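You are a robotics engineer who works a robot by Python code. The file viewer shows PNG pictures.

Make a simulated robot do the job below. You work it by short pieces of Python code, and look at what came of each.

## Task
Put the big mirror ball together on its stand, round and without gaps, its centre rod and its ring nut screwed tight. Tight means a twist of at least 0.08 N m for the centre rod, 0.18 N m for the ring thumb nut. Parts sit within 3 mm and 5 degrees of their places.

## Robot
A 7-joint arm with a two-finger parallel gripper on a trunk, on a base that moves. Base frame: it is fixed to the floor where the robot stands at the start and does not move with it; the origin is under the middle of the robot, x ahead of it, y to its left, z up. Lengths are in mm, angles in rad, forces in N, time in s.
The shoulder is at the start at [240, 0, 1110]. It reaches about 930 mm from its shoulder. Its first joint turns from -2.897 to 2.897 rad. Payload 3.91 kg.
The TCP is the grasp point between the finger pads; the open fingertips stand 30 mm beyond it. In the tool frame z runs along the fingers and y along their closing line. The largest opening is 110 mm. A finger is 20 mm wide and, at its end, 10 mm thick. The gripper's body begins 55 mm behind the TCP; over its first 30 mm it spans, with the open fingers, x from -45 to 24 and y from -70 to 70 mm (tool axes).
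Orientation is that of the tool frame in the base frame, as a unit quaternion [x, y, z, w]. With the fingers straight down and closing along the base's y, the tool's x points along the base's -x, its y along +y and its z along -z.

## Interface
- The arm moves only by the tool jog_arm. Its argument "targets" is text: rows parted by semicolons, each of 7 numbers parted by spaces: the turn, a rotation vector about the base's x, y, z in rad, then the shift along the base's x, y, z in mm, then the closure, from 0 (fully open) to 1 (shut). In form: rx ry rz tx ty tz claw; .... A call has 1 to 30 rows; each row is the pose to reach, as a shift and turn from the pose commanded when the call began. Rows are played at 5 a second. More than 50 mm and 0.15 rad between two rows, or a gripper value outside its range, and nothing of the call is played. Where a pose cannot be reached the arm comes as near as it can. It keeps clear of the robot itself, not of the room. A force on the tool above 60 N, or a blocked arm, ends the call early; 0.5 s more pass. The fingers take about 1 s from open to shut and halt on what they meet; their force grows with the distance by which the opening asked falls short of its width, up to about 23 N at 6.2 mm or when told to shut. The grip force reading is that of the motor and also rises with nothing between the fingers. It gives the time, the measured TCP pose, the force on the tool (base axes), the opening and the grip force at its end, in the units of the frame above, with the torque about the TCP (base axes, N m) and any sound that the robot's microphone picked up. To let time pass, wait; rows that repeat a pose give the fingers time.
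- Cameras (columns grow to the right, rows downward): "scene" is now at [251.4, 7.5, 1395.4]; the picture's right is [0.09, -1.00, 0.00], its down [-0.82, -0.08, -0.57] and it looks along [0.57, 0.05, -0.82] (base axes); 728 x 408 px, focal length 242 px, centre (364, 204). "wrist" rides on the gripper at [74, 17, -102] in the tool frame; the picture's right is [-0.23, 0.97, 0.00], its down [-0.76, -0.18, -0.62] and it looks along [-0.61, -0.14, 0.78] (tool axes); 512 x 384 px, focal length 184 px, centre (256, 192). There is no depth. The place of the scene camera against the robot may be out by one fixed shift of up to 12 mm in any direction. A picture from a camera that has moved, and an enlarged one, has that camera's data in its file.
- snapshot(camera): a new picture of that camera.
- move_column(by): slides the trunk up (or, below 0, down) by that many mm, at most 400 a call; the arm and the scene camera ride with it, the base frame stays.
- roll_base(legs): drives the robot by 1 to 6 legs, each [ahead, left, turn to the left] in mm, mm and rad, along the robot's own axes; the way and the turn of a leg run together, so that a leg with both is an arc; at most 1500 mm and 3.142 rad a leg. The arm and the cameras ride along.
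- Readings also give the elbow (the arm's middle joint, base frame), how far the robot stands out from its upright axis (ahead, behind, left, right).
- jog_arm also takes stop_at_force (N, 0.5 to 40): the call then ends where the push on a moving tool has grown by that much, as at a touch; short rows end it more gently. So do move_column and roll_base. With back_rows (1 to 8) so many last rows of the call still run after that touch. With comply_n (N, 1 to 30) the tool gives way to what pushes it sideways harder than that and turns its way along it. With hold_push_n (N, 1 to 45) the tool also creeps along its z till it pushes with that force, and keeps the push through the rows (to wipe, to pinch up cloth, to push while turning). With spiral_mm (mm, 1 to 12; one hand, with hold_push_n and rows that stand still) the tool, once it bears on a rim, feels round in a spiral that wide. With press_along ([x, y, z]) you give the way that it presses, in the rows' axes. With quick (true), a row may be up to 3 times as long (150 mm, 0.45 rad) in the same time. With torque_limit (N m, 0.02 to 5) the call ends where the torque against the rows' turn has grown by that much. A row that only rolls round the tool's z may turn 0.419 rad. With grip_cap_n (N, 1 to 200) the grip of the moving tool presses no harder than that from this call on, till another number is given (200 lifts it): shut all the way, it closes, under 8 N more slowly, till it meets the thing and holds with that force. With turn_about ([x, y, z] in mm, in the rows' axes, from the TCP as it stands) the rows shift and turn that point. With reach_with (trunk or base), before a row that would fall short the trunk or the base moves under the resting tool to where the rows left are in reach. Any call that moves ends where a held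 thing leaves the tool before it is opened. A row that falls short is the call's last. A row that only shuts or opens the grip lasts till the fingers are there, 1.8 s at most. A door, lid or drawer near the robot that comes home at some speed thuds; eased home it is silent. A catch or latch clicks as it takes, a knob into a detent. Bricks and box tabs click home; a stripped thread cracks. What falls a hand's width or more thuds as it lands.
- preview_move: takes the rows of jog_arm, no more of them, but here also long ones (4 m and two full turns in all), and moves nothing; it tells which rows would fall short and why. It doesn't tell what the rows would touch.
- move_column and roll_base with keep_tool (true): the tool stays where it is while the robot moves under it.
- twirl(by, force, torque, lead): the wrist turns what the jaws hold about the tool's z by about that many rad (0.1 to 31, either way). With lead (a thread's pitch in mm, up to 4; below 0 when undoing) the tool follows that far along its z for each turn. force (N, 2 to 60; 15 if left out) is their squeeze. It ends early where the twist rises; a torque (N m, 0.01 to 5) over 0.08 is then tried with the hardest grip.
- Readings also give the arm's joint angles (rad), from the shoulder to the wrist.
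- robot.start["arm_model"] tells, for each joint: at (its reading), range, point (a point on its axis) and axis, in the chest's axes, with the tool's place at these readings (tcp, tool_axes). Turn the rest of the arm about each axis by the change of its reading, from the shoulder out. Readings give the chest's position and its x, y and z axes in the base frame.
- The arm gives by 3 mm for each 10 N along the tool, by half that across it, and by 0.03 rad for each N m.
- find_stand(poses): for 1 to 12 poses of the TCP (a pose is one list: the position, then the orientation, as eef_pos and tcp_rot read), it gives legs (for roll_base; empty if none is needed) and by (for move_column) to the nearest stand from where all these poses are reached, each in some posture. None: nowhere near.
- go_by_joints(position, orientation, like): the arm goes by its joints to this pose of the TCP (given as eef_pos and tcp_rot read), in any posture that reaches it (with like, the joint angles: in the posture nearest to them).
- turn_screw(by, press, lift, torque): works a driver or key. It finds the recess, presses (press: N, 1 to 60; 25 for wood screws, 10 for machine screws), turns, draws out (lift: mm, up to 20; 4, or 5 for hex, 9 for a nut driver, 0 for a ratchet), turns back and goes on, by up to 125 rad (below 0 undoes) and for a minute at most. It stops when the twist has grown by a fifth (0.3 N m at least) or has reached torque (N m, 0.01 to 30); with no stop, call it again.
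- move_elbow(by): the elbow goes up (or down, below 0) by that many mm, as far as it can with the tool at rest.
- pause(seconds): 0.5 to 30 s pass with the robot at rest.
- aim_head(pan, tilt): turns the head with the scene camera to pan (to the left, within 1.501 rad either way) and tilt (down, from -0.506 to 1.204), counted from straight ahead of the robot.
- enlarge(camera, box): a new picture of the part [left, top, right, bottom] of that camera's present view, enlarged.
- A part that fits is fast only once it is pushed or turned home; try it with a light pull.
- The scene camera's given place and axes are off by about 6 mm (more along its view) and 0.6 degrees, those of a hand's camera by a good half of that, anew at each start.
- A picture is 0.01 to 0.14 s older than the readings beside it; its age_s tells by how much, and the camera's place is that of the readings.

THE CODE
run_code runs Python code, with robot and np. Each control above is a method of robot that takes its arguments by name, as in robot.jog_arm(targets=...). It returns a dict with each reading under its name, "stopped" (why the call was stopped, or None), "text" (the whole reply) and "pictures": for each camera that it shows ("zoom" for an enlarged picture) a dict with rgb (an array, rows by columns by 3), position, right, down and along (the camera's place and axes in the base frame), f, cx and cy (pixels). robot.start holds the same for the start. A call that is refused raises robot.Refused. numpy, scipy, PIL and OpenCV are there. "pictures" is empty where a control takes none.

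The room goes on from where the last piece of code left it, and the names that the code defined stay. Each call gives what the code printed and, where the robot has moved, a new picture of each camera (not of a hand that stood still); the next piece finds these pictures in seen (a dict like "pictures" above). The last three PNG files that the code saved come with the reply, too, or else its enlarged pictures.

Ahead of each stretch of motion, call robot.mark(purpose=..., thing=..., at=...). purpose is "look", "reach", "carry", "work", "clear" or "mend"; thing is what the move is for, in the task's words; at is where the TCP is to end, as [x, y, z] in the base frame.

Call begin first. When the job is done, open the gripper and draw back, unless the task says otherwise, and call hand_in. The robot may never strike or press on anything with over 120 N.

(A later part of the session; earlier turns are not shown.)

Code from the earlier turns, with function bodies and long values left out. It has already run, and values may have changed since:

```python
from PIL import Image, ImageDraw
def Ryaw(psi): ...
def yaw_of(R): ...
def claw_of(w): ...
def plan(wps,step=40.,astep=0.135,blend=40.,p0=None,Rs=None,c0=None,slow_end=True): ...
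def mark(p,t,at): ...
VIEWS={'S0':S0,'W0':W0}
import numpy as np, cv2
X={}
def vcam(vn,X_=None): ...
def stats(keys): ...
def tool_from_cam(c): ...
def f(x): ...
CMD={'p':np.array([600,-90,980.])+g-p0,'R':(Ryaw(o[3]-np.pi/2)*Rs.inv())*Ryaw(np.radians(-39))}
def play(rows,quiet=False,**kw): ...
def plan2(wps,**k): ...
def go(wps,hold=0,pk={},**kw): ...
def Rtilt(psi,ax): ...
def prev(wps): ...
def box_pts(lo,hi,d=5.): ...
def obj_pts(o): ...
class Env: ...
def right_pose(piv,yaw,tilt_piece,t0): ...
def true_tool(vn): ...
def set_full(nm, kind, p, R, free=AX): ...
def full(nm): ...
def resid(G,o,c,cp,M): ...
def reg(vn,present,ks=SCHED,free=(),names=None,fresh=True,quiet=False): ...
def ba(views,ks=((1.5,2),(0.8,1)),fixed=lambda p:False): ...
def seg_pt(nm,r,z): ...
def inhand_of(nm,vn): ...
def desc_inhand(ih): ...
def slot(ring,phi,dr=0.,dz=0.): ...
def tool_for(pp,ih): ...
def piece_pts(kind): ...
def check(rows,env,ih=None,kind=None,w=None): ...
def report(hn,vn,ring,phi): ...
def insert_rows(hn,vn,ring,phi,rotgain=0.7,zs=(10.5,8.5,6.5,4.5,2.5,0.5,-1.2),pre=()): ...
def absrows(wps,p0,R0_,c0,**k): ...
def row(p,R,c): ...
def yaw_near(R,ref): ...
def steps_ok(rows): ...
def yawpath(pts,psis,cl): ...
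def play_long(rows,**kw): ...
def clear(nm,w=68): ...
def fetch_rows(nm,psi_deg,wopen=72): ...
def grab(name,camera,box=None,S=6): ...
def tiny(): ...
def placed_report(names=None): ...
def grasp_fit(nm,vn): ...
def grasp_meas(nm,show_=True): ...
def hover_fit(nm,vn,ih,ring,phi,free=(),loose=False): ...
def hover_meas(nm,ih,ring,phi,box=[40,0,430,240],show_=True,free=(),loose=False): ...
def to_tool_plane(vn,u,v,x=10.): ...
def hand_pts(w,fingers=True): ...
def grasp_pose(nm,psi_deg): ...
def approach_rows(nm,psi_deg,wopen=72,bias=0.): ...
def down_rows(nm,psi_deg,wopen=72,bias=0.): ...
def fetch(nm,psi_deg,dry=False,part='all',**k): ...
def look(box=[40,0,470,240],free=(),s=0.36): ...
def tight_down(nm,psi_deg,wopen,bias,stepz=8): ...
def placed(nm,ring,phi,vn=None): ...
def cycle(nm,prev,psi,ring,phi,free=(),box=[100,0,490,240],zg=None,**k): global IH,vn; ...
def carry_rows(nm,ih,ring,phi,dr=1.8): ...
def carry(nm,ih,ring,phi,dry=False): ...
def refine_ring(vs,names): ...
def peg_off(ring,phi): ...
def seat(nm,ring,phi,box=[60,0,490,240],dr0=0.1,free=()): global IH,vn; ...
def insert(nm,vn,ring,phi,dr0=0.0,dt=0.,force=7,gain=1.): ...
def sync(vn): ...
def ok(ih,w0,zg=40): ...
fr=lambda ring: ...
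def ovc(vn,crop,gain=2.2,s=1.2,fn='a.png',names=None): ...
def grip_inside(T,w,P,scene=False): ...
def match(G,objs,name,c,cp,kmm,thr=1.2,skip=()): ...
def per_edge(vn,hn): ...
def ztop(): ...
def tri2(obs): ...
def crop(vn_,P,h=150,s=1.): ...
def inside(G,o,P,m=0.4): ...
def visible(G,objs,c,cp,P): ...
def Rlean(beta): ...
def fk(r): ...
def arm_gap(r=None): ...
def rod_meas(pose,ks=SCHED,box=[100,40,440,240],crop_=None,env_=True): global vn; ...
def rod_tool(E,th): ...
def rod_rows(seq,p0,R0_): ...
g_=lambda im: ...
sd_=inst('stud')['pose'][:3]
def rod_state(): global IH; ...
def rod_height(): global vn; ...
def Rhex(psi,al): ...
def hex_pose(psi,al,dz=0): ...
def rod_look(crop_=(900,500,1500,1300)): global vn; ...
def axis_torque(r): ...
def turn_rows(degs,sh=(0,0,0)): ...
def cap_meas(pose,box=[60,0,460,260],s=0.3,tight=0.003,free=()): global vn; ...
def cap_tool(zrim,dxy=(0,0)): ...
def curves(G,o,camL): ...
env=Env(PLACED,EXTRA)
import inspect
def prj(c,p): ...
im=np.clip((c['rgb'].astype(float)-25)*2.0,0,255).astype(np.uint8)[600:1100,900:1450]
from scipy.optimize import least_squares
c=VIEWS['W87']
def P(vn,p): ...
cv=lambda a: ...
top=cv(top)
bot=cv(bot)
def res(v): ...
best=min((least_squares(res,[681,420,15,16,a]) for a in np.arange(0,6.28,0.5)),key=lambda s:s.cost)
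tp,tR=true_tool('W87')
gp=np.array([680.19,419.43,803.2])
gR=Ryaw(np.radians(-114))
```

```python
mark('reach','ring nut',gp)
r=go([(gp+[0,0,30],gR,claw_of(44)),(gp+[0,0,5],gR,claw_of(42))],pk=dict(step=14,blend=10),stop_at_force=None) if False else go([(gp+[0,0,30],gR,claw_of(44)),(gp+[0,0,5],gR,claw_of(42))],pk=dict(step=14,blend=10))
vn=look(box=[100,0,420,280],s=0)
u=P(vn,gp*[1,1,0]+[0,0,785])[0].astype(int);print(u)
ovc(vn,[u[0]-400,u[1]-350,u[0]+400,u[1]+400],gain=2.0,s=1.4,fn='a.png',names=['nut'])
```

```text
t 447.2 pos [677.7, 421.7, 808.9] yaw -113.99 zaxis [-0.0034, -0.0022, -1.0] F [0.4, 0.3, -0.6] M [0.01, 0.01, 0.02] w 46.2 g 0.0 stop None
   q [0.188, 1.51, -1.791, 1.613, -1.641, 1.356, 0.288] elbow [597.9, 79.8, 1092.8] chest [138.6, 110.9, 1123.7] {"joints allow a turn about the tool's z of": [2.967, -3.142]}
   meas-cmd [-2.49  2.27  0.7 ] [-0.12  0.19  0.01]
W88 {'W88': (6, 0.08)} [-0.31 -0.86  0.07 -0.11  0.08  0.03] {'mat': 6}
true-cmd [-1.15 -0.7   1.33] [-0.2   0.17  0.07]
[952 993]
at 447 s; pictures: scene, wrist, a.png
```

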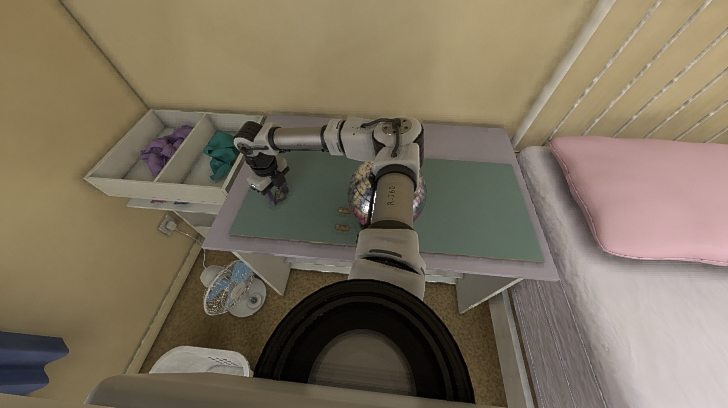

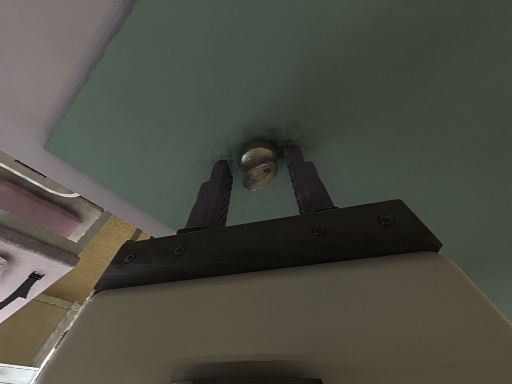

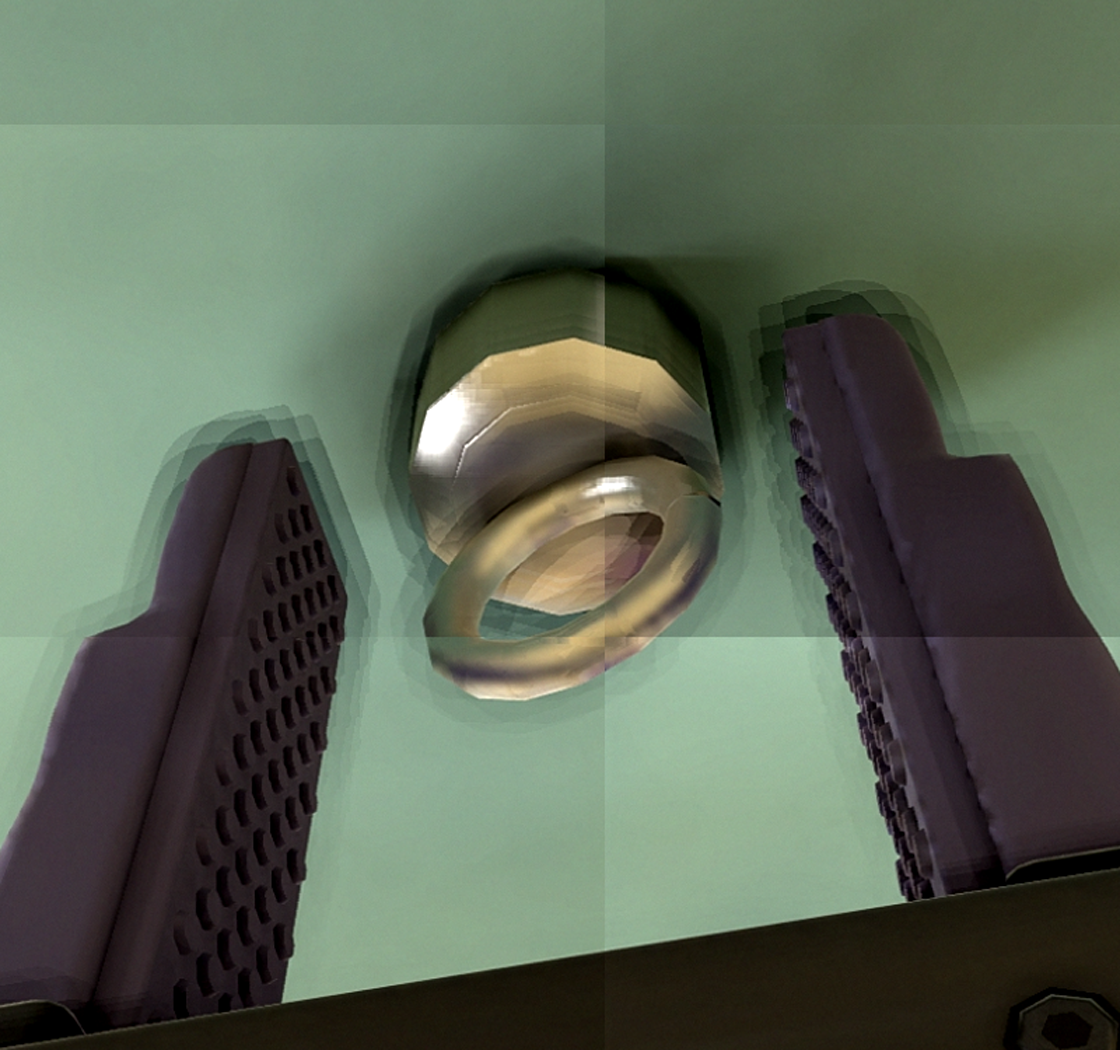

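```python
def fitnut(vn,top,k0,bot,kb,z0,x0,free_z=False):
    def res(v):
        x,y,a=v[:3];z=z0+(v[3] if free_z else 0);r=15.1;h=15.6
        A=a-(k0+np.arange(len(top)))*np.pi/6
        pt=np.c_[x+r*np.cos(A),y+r*np.sin(A),np.full(len(A),z+h)]
        o=[(P(vn,pt)-top).ravel()]
        if len(bot):
            A=a-(kb+np.arange(len(bot)))*np.pi/6
            pb=np.c_[x+r*np.cos(A),y+r*np.sin(A),np.full(len(A),z)]
            o.append((P(vn,pb)-bot).ravel())
        return np.concatenate(o)
    b=min((least_squares(res,[x0[0],x0[1],a]+([0] if free_z else [])) for a in np.arange(0,6.28,0.5)),key=lambda s:s.cost)
    return b
o=np.array([u[0]-400,u[1]-350]);cv=lambda a:(np.array(a,float)+0.5)/1.4-0.5+o
top=cv([(429,545),(411,470),(428,405),(488,356),(571,338),(657,361),(713,420),(722,500)])
bot=cv([(436,338),(495,286),(571,267),(645,287),(698,345)])
for fz in (False,True):
    b=fitnut(vn,top,0,bot,2,X['zm'],gp,fz);print(b.x,np.degrees(b.x[2])%30,b.fun.round(1))
tp,tR=true_tool(vn);print(tp, tp+tR.apply([0,0,27]))
```

```text
[680.55 419.18   2.97] 19.916437873858797 [-1.2  0.5 -3.2  5.6  0.2  1.7  1.5 -0.9  3.1 -0.1  0.1  1.1 -1.7  0.   0.  -6.   0.4 -3.3 -0.9 -1.8  0.7  0.2  1.7  2.7 -0.8  0.4]
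[680.46 419.05  -3.32  -0.32] 19.917409854224957 [-1.   0.2 -3.   5.4  0.4  1.6  1.6 -0.8  3.  -0.1 -0.1  1.1 -2.  -0.  -0.2 -6.2  0.6 -3.3 -0.8 -1.7  0.7  0.4  1.5  2.8 -1.1  0.4]
[679.04 418.73 809.53] [678.96 418.63 782.53]
at 447 s; pictures: none, as the robot has not moved
```

```python
sync(vn)
gp=np.array([680.45,419.2,803.0])
rows=[row(gp+[0,0,3],gR,claw_of(40)),row(gp,gR,claw_of(37)),row(gp,gR,1.0),row(gp,gR,1.0),row(gp,gR,1.0)]
print(np.round(rows,3))
```

```text
[[ 0.   -0.   -0.    1.41  0.47 -3.53  0.64]
 [ 0.   -0.   -0.    1.41  0.47 -6.53  0.66]
 [ 0.   -0.   -0.    1.41  0.47 -6.53  1.  ]
 [ 0.   -0.   -0.    1.41  0.47 -6.53  1.  ]
 [ 0.   -0.   -0.    1.41  0.47 -6.53  1.  ]]
at 447 s; pictures: none, as the robot has not moved
```

```python
r=play(rows[:4])
vn=look(box=[100,0,420,280],s=0)
u=P(vn,gp*[1,1,0]+[0,0,785])[0].astype(int);print(u)
def crop(vn,u,w=400,h=380,gain=2.0,s=1.4,fn='b.png'):
    c=VIEWS[vn];im=np.clip((c['rgb'].astype(float)-25)*gain,0,255).astype(np.uint8)[max(u[1]-h,0):u[1]+h,max(u[0]-w,0):u[0]+w]
    Image.fromarray(cv2.resize(im,None,fx=s,fy=s,interpolation=cv2.INTER_CUBIC)).save(fn)
    o=np.array([max(u[0]-w,0),max(u[1]-h,0)])
    return lambda a:(np.array(a,float)+0.5)/s-0.5+o
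cv=crop(vn,u)
```

```text
t 448.6 pos [680.8, 422.6, 802.4] yaw -113.99 zaxis [0.0045, 0.0077, -1.0] F [0.1, -0.5, 0.4] M [-0.01, -0.01, -0.01] w 28.0 g 23.2 stop None
   q [0.187, 1.499, -1.798, 1.606, -1.656, 1.339, 0.286] elbow [599.5, 77.5, 1089.5] chest [138.6, 110.9, 1123.7] {'mean force': [0.28, -0.32, 0.29], "joints allow a turn about the tool's z of": [2.967, -3.142]}
   meas-cmd [ 0.35  3.4  -0.6 ] [ 0.44 -0.26  0.01]
W89 {'W89': (5, 0.08)} [ 0.15 -0.37 -0.35 -0.01 -0.05  0.04] {'mat': 5}
true-cmd [-0.3   1.25 -0.93] [ 0.3  -0.33  0.04]
[ 956 1039]
at 449 s; pictures: scene, wrist, b.png
```

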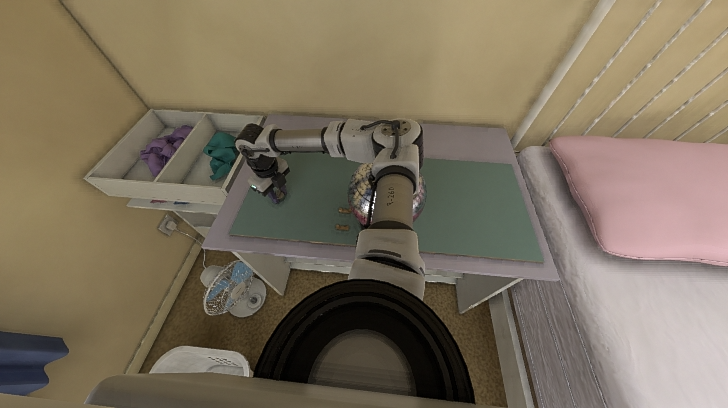

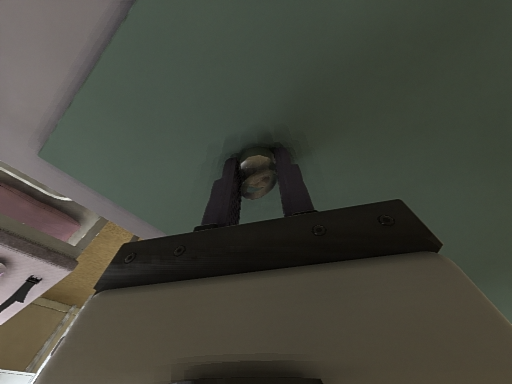

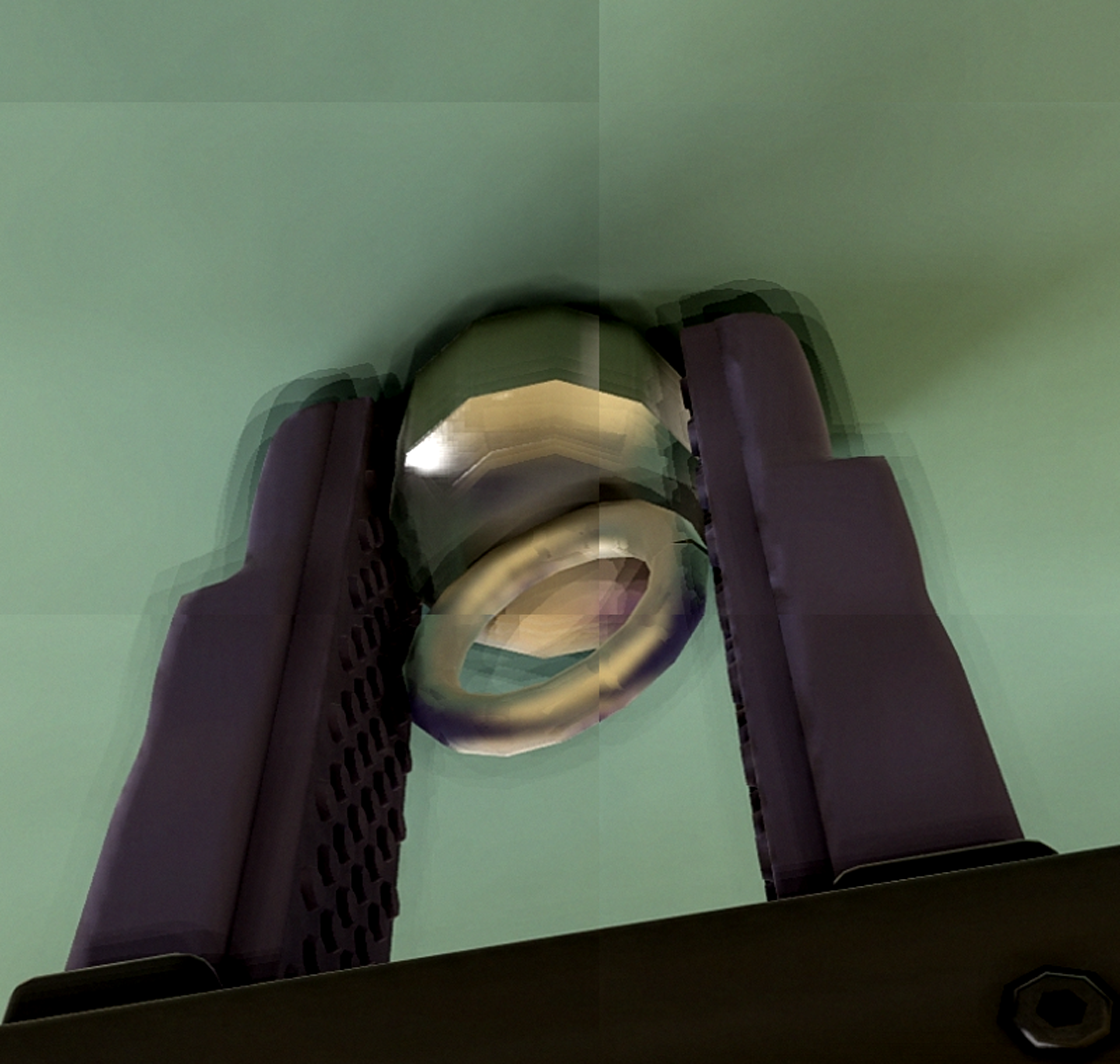

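```python
top=cv([(390,520),(406,453),(468,399),(556,380),(645,401),(697,462)])
bot=cv([(416,375),(472,324),(554,306),(634,326),(686,383)])
for fz in (False,True):
    b=fitnut(vn,top,1,bot,2,X['zm'],gp,fz);print(b.x,np.degrees(b.x[2])%30,b.fun.round(1))
tp,tR=true_tool(vn);print(tp, tp+tR.apply([0,0,27]))
b=fitnut(vn,top,1,bot,2,X['zm'],gp,False)
X['nut.x'],X['nut.y']=b.x[:2];X['nut.yaw']=np.radians(np.degrees(b.x[2])%30-30)
ih=inhand_of('nut',vn);print(ih[0],ih[1].apply([0,0,1]))
print(full('rodS'),full('cap_s'),sd_)
print({k:v for k,v in X.items() if k.startswith('rod') or k.startswith('cap')})
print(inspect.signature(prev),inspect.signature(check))
```

```text
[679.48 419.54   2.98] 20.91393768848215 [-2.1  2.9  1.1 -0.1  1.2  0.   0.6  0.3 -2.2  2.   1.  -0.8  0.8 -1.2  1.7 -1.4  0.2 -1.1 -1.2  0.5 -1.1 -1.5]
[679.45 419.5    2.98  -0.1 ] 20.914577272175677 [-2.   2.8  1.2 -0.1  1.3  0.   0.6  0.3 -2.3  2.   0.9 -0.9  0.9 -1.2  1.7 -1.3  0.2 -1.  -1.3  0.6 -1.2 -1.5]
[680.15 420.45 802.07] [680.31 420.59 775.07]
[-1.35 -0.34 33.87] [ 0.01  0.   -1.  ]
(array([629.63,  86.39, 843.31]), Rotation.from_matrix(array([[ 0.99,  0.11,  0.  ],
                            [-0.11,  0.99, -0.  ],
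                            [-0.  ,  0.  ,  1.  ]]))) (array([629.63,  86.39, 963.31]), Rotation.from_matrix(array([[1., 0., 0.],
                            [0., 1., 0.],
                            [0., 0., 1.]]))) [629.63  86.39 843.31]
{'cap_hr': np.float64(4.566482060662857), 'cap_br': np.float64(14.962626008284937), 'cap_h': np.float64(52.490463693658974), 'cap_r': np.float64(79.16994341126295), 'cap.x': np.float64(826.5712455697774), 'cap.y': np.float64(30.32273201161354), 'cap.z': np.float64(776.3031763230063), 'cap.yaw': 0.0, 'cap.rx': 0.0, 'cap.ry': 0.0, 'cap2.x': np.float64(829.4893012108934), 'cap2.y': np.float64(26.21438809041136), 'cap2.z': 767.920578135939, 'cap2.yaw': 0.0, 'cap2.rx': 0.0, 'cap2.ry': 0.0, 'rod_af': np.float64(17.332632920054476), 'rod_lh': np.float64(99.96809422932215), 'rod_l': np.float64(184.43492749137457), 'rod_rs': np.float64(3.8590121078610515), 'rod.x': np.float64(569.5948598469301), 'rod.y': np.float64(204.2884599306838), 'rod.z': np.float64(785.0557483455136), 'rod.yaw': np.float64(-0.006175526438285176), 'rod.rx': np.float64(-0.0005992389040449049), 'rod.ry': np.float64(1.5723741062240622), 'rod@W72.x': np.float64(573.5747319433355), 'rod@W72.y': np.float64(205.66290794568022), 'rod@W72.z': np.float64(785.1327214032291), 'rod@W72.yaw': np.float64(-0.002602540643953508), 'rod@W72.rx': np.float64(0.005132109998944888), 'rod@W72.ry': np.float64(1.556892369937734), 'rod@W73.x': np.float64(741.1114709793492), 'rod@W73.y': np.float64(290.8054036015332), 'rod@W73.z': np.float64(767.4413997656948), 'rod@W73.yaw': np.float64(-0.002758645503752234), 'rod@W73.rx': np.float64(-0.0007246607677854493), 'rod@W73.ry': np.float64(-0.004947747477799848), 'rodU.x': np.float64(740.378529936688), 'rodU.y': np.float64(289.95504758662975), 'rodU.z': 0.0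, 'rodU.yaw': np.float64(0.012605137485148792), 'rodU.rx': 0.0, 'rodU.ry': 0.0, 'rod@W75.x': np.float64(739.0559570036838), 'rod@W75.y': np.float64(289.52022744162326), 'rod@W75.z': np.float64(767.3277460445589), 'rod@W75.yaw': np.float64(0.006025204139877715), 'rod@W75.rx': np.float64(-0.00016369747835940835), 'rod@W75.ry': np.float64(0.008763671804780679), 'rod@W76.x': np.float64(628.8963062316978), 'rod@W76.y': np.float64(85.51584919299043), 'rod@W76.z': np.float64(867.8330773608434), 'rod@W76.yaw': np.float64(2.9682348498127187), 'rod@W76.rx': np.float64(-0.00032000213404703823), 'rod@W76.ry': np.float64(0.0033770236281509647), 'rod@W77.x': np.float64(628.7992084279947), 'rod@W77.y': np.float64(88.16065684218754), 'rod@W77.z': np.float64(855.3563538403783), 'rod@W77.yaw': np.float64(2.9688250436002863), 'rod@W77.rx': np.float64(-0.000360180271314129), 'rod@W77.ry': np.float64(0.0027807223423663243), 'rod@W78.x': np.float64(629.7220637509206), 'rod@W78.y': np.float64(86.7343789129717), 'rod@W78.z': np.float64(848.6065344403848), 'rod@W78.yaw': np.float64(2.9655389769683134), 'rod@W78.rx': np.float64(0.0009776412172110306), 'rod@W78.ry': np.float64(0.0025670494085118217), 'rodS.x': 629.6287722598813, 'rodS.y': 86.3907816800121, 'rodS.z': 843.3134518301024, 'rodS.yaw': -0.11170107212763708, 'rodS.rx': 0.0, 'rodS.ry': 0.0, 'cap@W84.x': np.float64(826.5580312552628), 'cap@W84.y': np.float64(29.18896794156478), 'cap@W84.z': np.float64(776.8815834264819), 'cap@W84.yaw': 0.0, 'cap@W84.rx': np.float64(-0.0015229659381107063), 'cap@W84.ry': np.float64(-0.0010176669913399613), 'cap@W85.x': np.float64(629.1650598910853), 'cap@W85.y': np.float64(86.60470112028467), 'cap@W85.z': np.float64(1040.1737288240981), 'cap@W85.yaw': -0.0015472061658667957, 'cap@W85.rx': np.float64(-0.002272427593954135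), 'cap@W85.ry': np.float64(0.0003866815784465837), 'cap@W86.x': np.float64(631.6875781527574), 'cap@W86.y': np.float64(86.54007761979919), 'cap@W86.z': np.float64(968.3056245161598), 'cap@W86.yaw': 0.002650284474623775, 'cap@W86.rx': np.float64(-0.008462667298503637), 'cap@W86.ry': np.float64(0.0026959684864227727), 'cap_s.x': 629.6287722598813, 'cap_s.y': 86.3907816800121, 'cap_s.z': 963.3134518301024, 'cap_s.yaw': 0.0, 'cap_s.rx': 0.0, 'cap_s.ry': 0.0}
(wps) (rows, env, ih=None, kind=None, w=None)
at 449 s; pictures: none, as the robot has not moved
```

```python
sync(vn)
ih=(ih[0],ih[1])
TIPZ=sd_[2]+X['rod_l']
hR=Ryaw(np.radians(-114))
def tool_at(dz,R=hR,ih=None):
    return np.array([sd_[0],sd_[1],TIPZ+dz])-R.apply(ih[0])
hp=tool_at(38,hR,ih);print(hp)
wps=[(CMD['p']+[0,0,70],hR,1.0),(np.array([655,270,1090.]),hR,1.0),(hp+[0,0,22],hR,1.0),(hp,hR,1.0)]
rows=plan2(wps,step=42,blend=70);print(len(rows));print(np.round(np.array(rows)[:,3:6]+CMD['p'],0))
print(check(rows,env))
prev(wps)
```

```text
[ 630.49   87.48 1099.61]
14
[[ 680.  420.  827.]
 [ 679.  417.  867.]
 [ 677.  399.  903.]
 [ 673.  376.  937.]
 [ 669.  353.  970.]
 [ 665.  330. 1004.]
 [ 661.  306. 1037.]
 [ 657.  279. 1067.]
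 [ 652.  245. 1089.]
 [ 646.  206. 1101.]
 [ 641.  167. 1108.]
 [ 636.  127. 1115.]
 [ 631.   88. 1116.]
 [ 630.   87. 1100.]]
[(inf, None), (inf, None), (inf, None), (inf, None), (inf, None), (inf, None), (inf, None), (inf, None), (inf, None), (inf, None), (inf, None), (inf, None), (57.5, 'rodS'), (41.3, 'rodS')]
every row is in reach
at 449 s; pictures: scene, wrist
```

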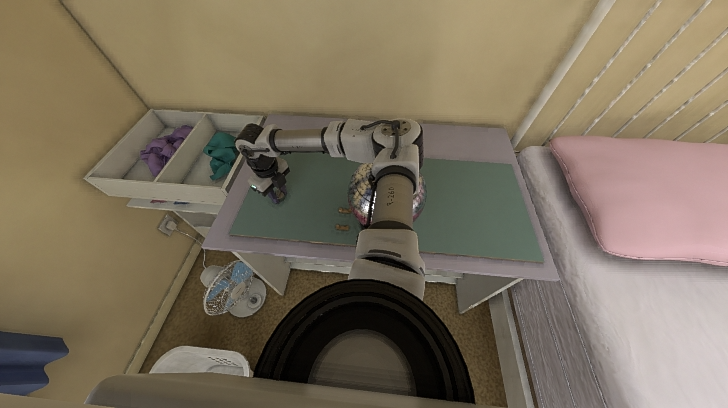

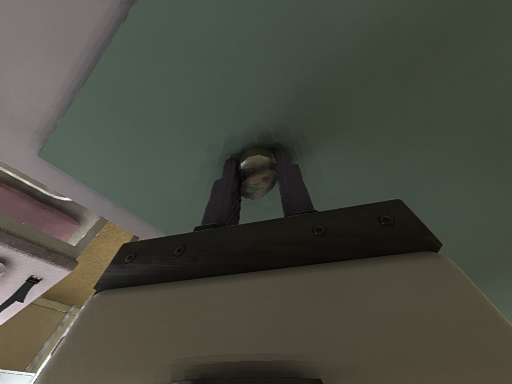

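```python
print(arm_gap())
print(robot.start['arm_model'])
z=robot.enlarge(camera='scene',box=[300,100,460,240])['pictures']['zoom']
Image.fromarray(z['rgb']).save('a.png')
```

```text
axis-to-ball: upper arm, elbow, forearm [128, 100, 100] elbow [ 597.   78. 1090.] wrist [ 679.  420. 1007.]
None
{'at': [1.00531, 1.87675, -0.88261, 2.3726, -0.8519, 1.77692, -1.58616], 'range': [[-2.86234, 2.86234], [-1.15192, 2.16421], [-2.56563, 2.56563], [0.03491, 2.56563], [-2.86234, 2.86234], [-2.00713, 2.00713], [-3.00197, 3.00197]], 'point': [[100.0, 0.0, 100.0], [100.0, 0.0, 0.0], [155.2, -87.0, 32.5], [303.3, -269.5, 129.8], [331.5, -162.0, 176.2], [335.2, 77.6, 226.3], [335.2, 77.6, 156.3]], 'axis': [[0.0, 0.0, -1.0], [-0.8443, -0.5358, 0.0], [0.5109, -0.8051, 0.3013], [-0.661, -0.1439, 0.7365], [0.0151, 0.9787, 0.2047], [-0.9999, 0.0154, -0.0001], [0.0001, 0.0, -1.0]], 'slides': [False, False, False, False, False, False, False], 'tcp': [335.3, 77.6, 21.3], 'tool_axes': [[-1.0, 0.0, -0.0001], [0.0, 1.0, 0.0], [0.0001, 0.0, -1.0]]}
at 449 s; pictures: a.png
```

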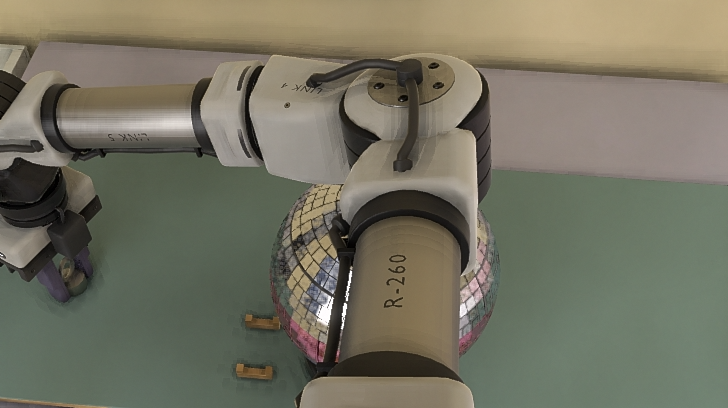

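```python
mark('carry','ring nut',tool_at(-5,hR,ih))
r=play(rows)
vn=look(box=[60,0,460,280],s=0)
u=P(vn,[sd_[0],sd_[1],TIPZ])[0].astype(int);print(u)
ovc(vn,[u[0]-500,max(u[1]-450,0),u[0]+500,u[1]+550],gain=1.6,s=1.1,fn='a.png',names=['cap_s'])
cv=crop(vn,u,w=300,h=300,gain=1.8,s=1.8)
```

```text
t 451.9 pos [630.6, 89.5, 1099.7] yaw -113.92 zaxis [-0.0034, -0.0022, -1.0] F [0.2, 0.1, -1.0] M [0.04, 0.02, 0.01] w 28.0 g 23.4 stop None
   q [1.159, 1.868, -1.232, 2.059, -1.147, 1.717, -0.169] elbow [406.8, -189.1, 1240.4] chest [140.0, 109.7, 1121.9] {"joints allow a turn about the tool's z of": [1.396, -2.793]}
   meas-cmd [0.11 2.02 0.09] [-0.12  0.19  0.08]
W90 {'W90': (186, 1.44)} [ 0.16 -1.21  1.15  0.39  0.21  0.06] {'mat': 33, 'kF_s': 7, 'kE_s': 16, 'kD_s': 8, 'gB_s': 10, 'gA_s': 9, 'gE_s': 5, 'gC_s': 19, 'gF_s': 18, 'gD_s': 7, 'cap_s': 54}
true-cmd [ 0.6  -1.48  1.05] [0.28 0.26 0.12]
[1179  856]
at 452 s; pictures: scene, wrist, a.png, b.png
```

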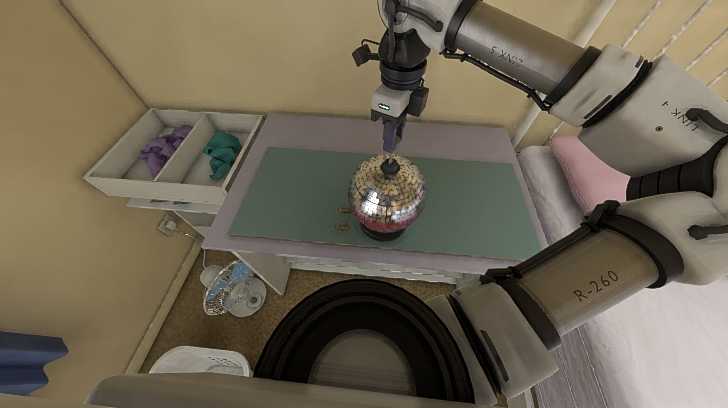

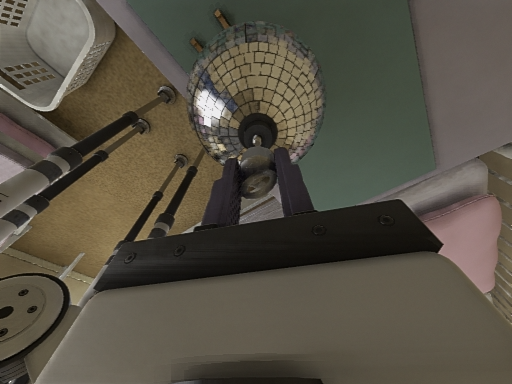

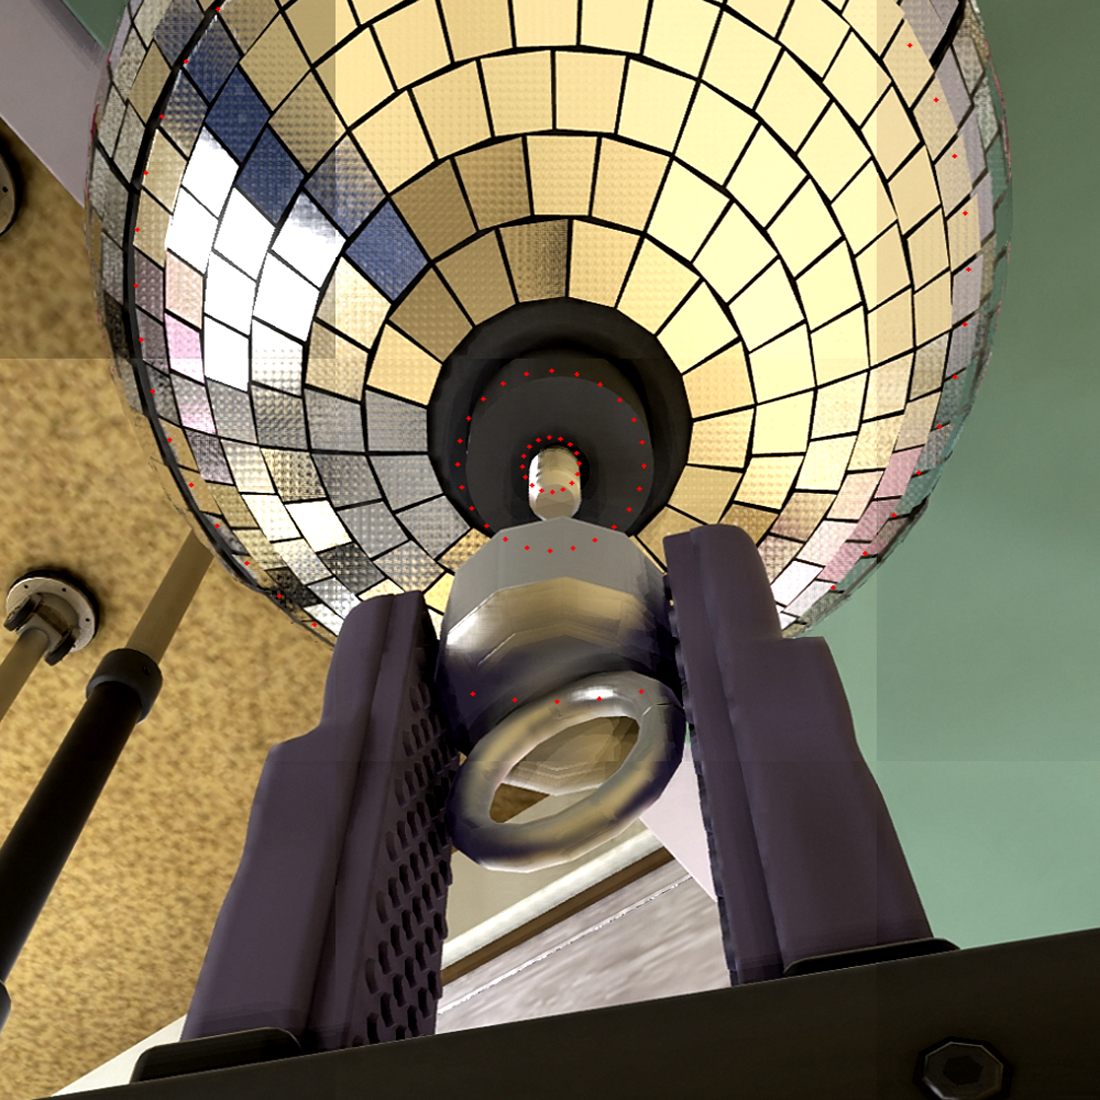

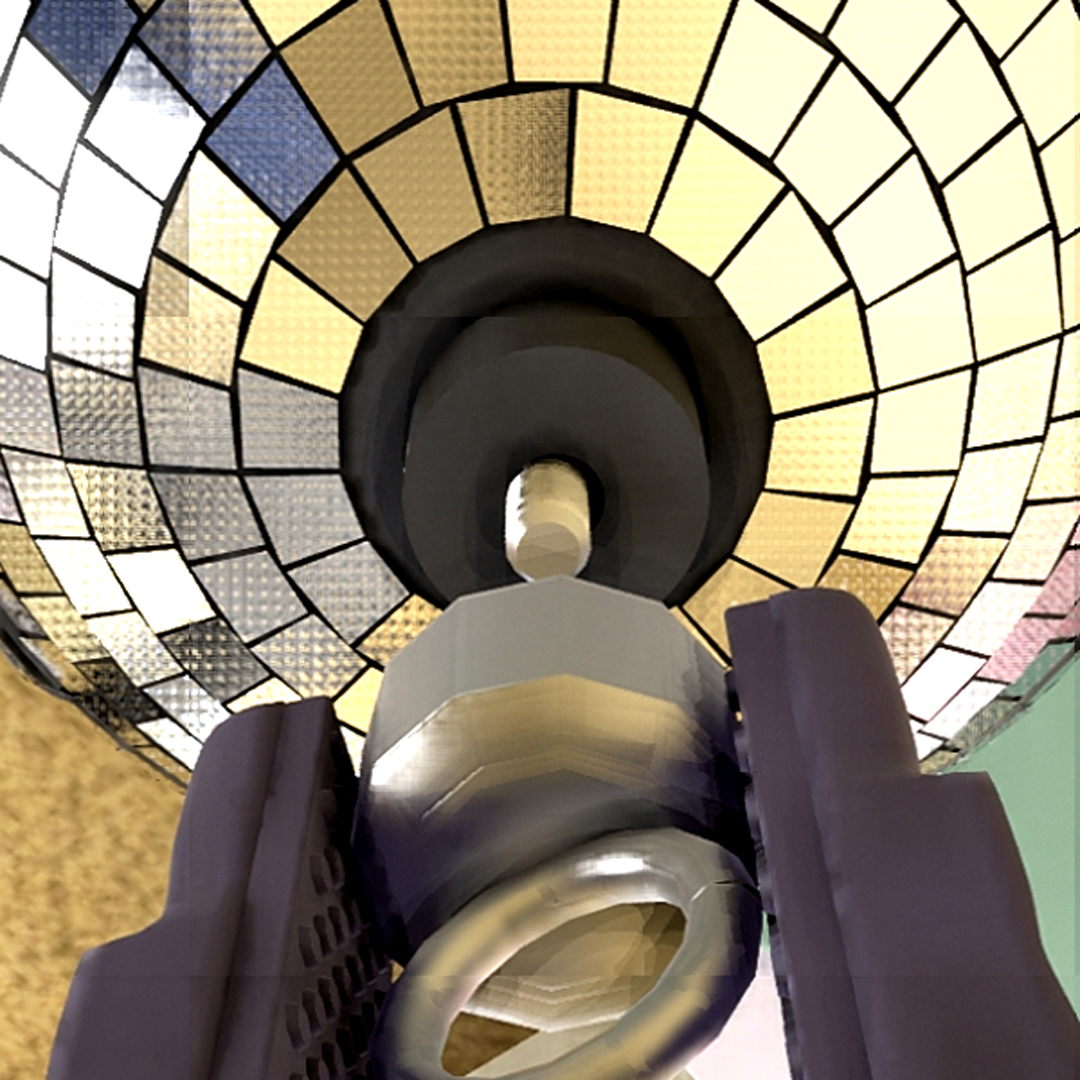

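```python
def ray_z(vn,uv,z):
    c=VIEWS[vn];cp,cR=vcam(vn);d=cR@np.array([(uv[0]-c['cx'])/c['f'],(uv[1]-c['cy'])/c['f'],1.]);return cp+d*(z-cp[2])/d[2]
print('tip',ray_z(vn,cv([547,551]),TIPZ))
print('boss centre',ray_z(vn,cv([556,497]),963.3+52.5),'hole',ray_z(vn,cv([557,497]),963.3+52.5))
tp,tR=true_tool(vn);print('nut',tp+tR.apply(ih[0]))
top=cv([(373,768),(451,699),(563,674),(678,702)])
bot=cv([(386,664),(457,599),(561,575),(665,602),(730,672)])
b=fitnut(vn,top,2,bot,2,(tp+tR.apply(ih[0]))[2],tp,False);print(b.x,b.fun.round(1))
z=robot.enlarge(camera='scene',box=[335,110,445,210])['pictures']['zoom'];print(z['rgb'].shape)
Image.fromarray(cv2.resize(z['rgb'],None,fx=2,fy=2,interpolation=cv2.INTER_CUBIC)).save('a.png')
print([k for k in VIEWS if k.startswith('S')])
```

```text
tip [ 629.49   85.39 1027.75]
boss centre [ 630.4    85.12 1015.8 ] hole [ 630.48   85.06 1015.8 ]
nut [ 630.08   85.07 1066.8 ]
[630.29  85.21   3.  ] [-0.1  0.1  0.4 -0.3  0.3 -0.2 -2.5  0.5  0.5  0.3  1.4 -0.4  0.6 -0.1 -1.1  0.2  0.7 -0.3]
(408, 728, 3)
['S0', 'S1', 'S2', 'S3', 'S4', 'S5', 'S6']
at 452 s; pictures: a.png
```

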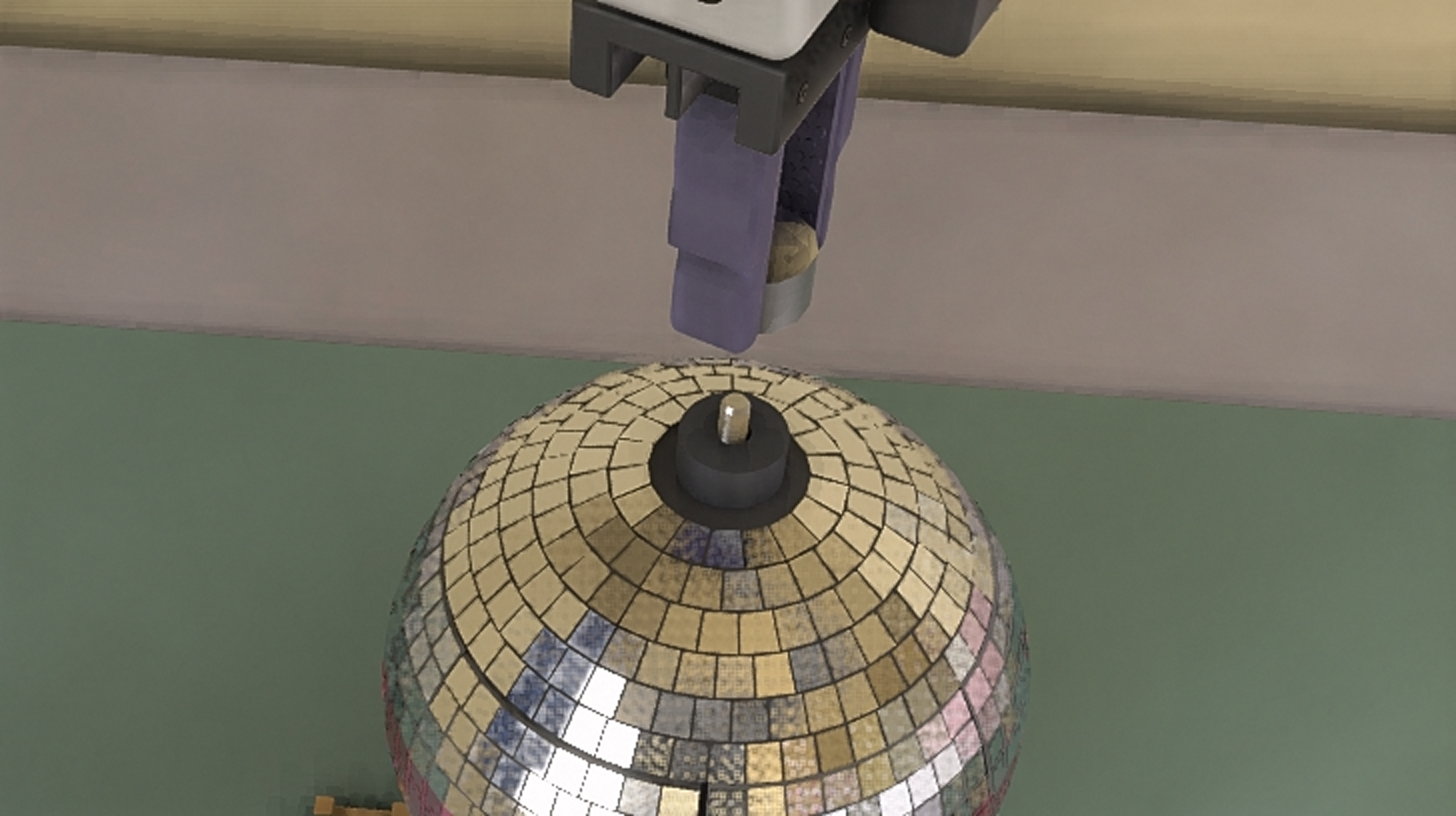

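```python
sync(vn)
ih=(np.array([-1.3,-0.25,33.9]),ih[1])
AXP=np.array([629.55,85.7])
def tool_at(dz,R=hR):
    return np.array([AXP[0],AXP[1],TIPZ+dz])-R.apply(ih[0])
W90cap=ray_z(vn,cv([556,497]),963.3+52.5)
r=go([(tool_at(4),hR,1.0)],pk=dict(step=10))
vn=look(box=[60,0,460,280],s=0)
tp,tR=true_tool(vn);print('nut',tp+tR.apply(ih[0]))
u=P(vn,[sd_[0],sd_[1],TIPZ])[0].astype(int);print(u)
ovc(vn,[u[0]-500,max(u[1]-650,0),u[0]+500,u[1]+350],gain=1.6,s=1.1,fn='a.png',names=['cap_s'])
z=robot.enlarge(camera='scene',box=[345,130,435,190])['pictures']['zoom']
Image.fromarray(cv2.resize(z['rgb'],None,fx=2,fy=2,interpolation=cv2.INTER_CUBIC)).save('b.png')
```

```text
t 453.4 pos [629.7, 90.6, 1065.1] yaw -114.08 zaxis [-0.0034, -0.0022, -1.0] F [0.5, 0.0, 0.4] M [0.03, 0.02, 0.02] w 28.0 g 22.8 stop None
   q [1.159, 1.829, -1.295, 2.105, -1.206, 1.669, -0.15] elbow [410.5, -193.2, 1224.4] chest [140.0, 109.9, 1121.9] {"joints allow a turn about the tool's z of": [1.745, -2.967]}
   meas-cmd [-0.61  3.81 -0.55] [-0.12  0.19 -0.08]
W91 {'W91': (171, 1.22)} [ 0.25 -0.39  3.24  0.19  0.07  0.01] {'mat': 22, 'kF_s': 9, 'kE_s': 17, 'kD_s': 7, 'gB_s': 14, 'gA_s': 7, 'gC_s': 18, 'gF_s': 18, 'gD_s': 11, 'cap_s': 48}
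true-cmd [-0.49  1.19  1.29] [0.18 0.23 0.1 ]
nut [ 628.92   86.99 1033.04]
[1194  958]
at 453 s; pictures: scene, wrist, a.png, b.png
```

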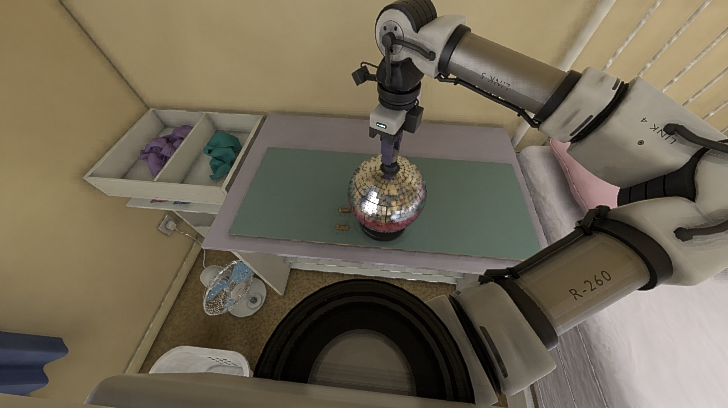

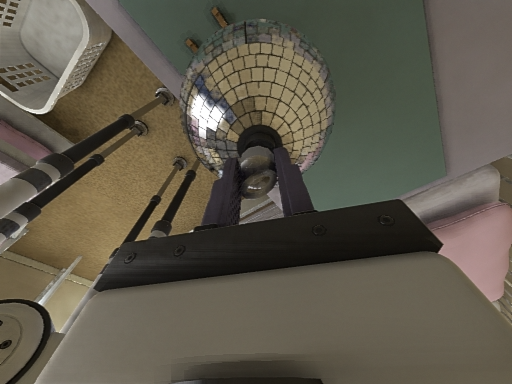

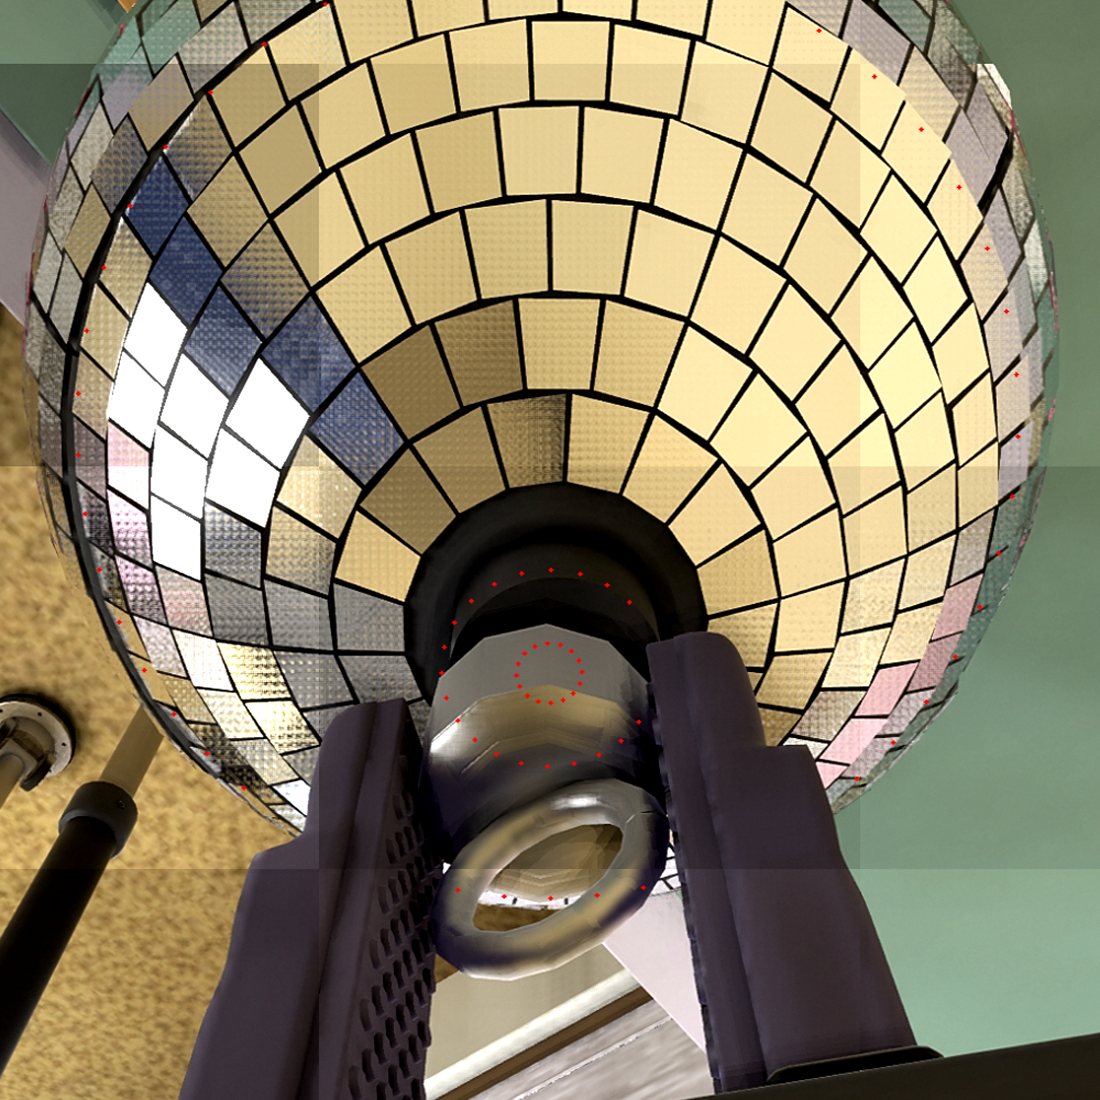

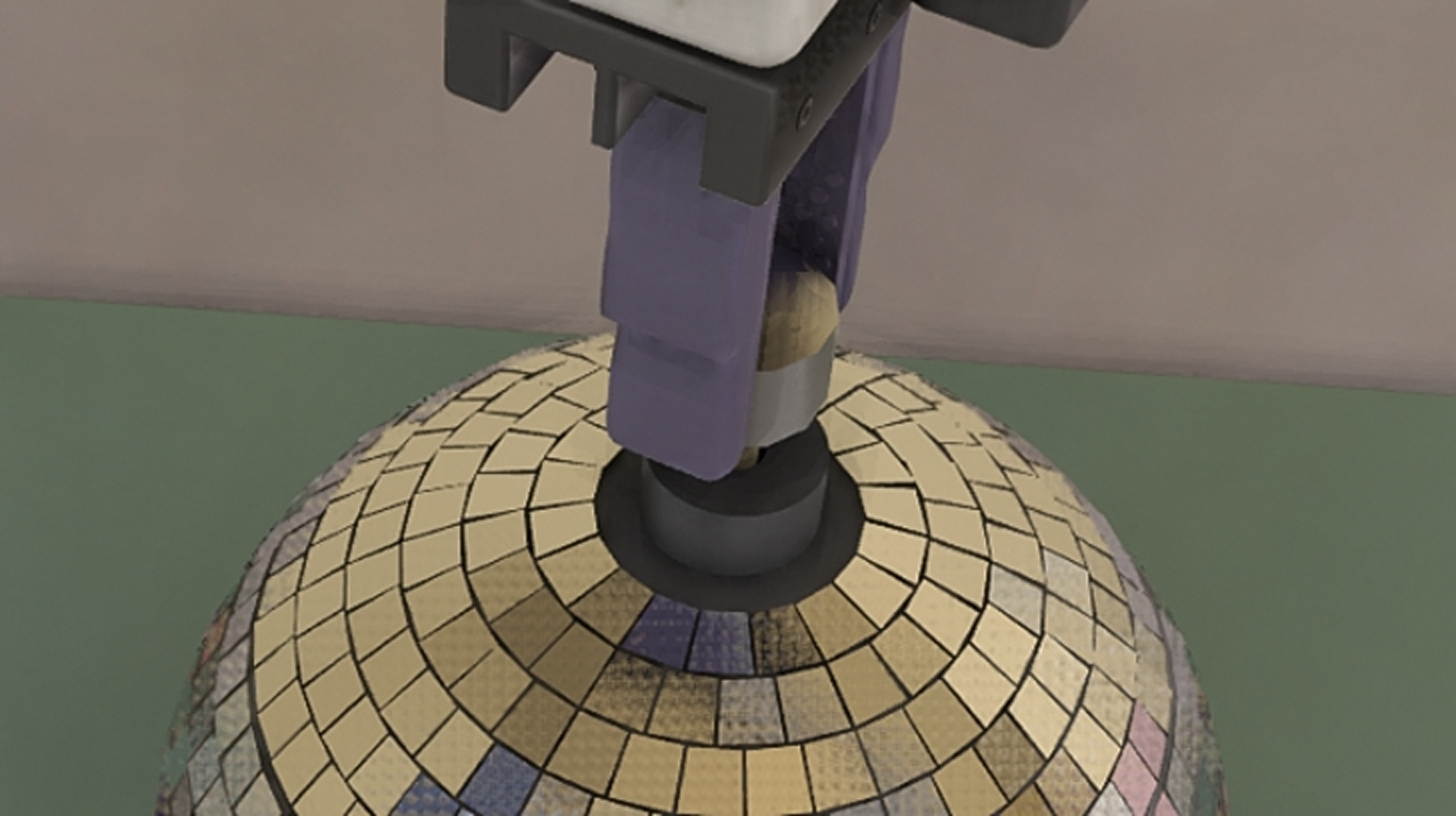

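```python
cv91=lambda a:(np.array(a,float)+0.5)/1.1-0.5+np.array([u[0]-500,max(u[1]-650,0)])
A=[((566,216),(562,481)),((651,233),(623,494)),((486,226),(507,489)),((573,90),(567,393)),((696,114),(654,411)),((346,158),(405,443)),((877,393),(779,596)),((237,367),(333,585))]
zz=[1004,1004,1004,999,999,999,999,999]
for (a,b),z_ in zip(A,zz):
    p0=ray_z('W90',cv(a),z_);p1=ray_z('W91',cv91(b),z_);print(p0.round(1),(p1-p0).round(2))
```

```text
[ 645.  103. 1004.] [-0.43  0.46  0.  ]
[ 650.6   96.8 1004. ] [-0.44  0.21  0.  ]
[ 638.3  106.9 1004. ] [-0.35  0.2   0.  ]
[651.5 110.6 999. ] [-0.46  0.43  0.  ]
[659.6 101.9 999. ] [-0.57  0.26  0.  ]
[630.4 119.  999. ] [-0.88  0.2   0.  ]
[659.5  68.5 999. ] [-0.21  0.66  0.  ]
[608.4 110.4 999. ] [-0.59 -0.22  0.  ]
at 453 s; pictures: none, as the robot has not moved
```

```python
sync(vn);p0=CMD['p'].copy()
rows=[[0,0,0,0.1,-1.1,-1.0,1.0]]+[[0,0,0,0.1,-1.1,-1.0-2.0*k,1.0] for k in range(1,8)]
r=play(rows,stop_at_force=3.5)
vn=look(box=[60,0,460,280],s=0)
tp,tR=true_tool(vn);print('nut',tp+tR.apply(ih[0]),'below tip',TIPZ-(tp+tR.apply(ih[0]))[2])
u=P(vn,[sd_[0],sd_[1],TIPZ])[0].astype(int)
ovc(vn,[u[0]-400,max(u[1]-450,0),u[0]+400,u[1]+350],gain=1.8,s=1.3,fn='a.png',names=['cap_s'])
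z=robot.enlarge(camera='scene',box=[345,135,435,195])['pictures']['zoom']
Image.fromarray(cv2.resize(z['rgb'],None,fx=2,fy=2,interpolation=cv2.INTER_CUBIC)).save('b.png')
```

```text
t 455.4 pos [631.4, 89.6, 1054.1] yaw -114.08 zaxis [-0.0034, -0.0022, -1.0] F [-2.4, 0.1, -0.5] M [-0.03, -0.03, 0.0] w 28.0 g 22.9 stop stopped in row 8: the force on the tool changed by as much as was asked; the commanded pose now lies on the row's line, as far along as the tool got
   q [1.162, 1.815, -1.318, 2.115, -1.229, 1.655, -0.152] elbow [407.8, -195.3, 1216.6] chest [139.8, 109.9, 1121.9] {"joints allow a turn about the tool's z of": [1.92, -2.793], 'stopped in row 8': "the force on the tool changed by as much as was asked; the commanded pose now lies on the row's line, as far along as the tool got"}
   meas-cmd [0. 0. 0.] [0. 0. 0.]
W92 {'W92': (165, 1.71)} [ 1.24 -1.4   1.98  0.12  0.18 -0.07] {'mat': 17, 'kF_s': 7, 'kE_s': 15, 'kD_s': 6, 'gB_s': 15, 'gA_s': 7, 'gC_s': 21, 'gF_s': 15, 'gD_s': 6, 'cap_s': 56}
true-cmd [-0.36 -2.25  1.23] [ 0.13 -0.    0.05]
nut [ 630.17   86.27 1021.43] below tip 6.314544998807719
at 455 s; pictures: scene, wrist, a.png, b.png
```

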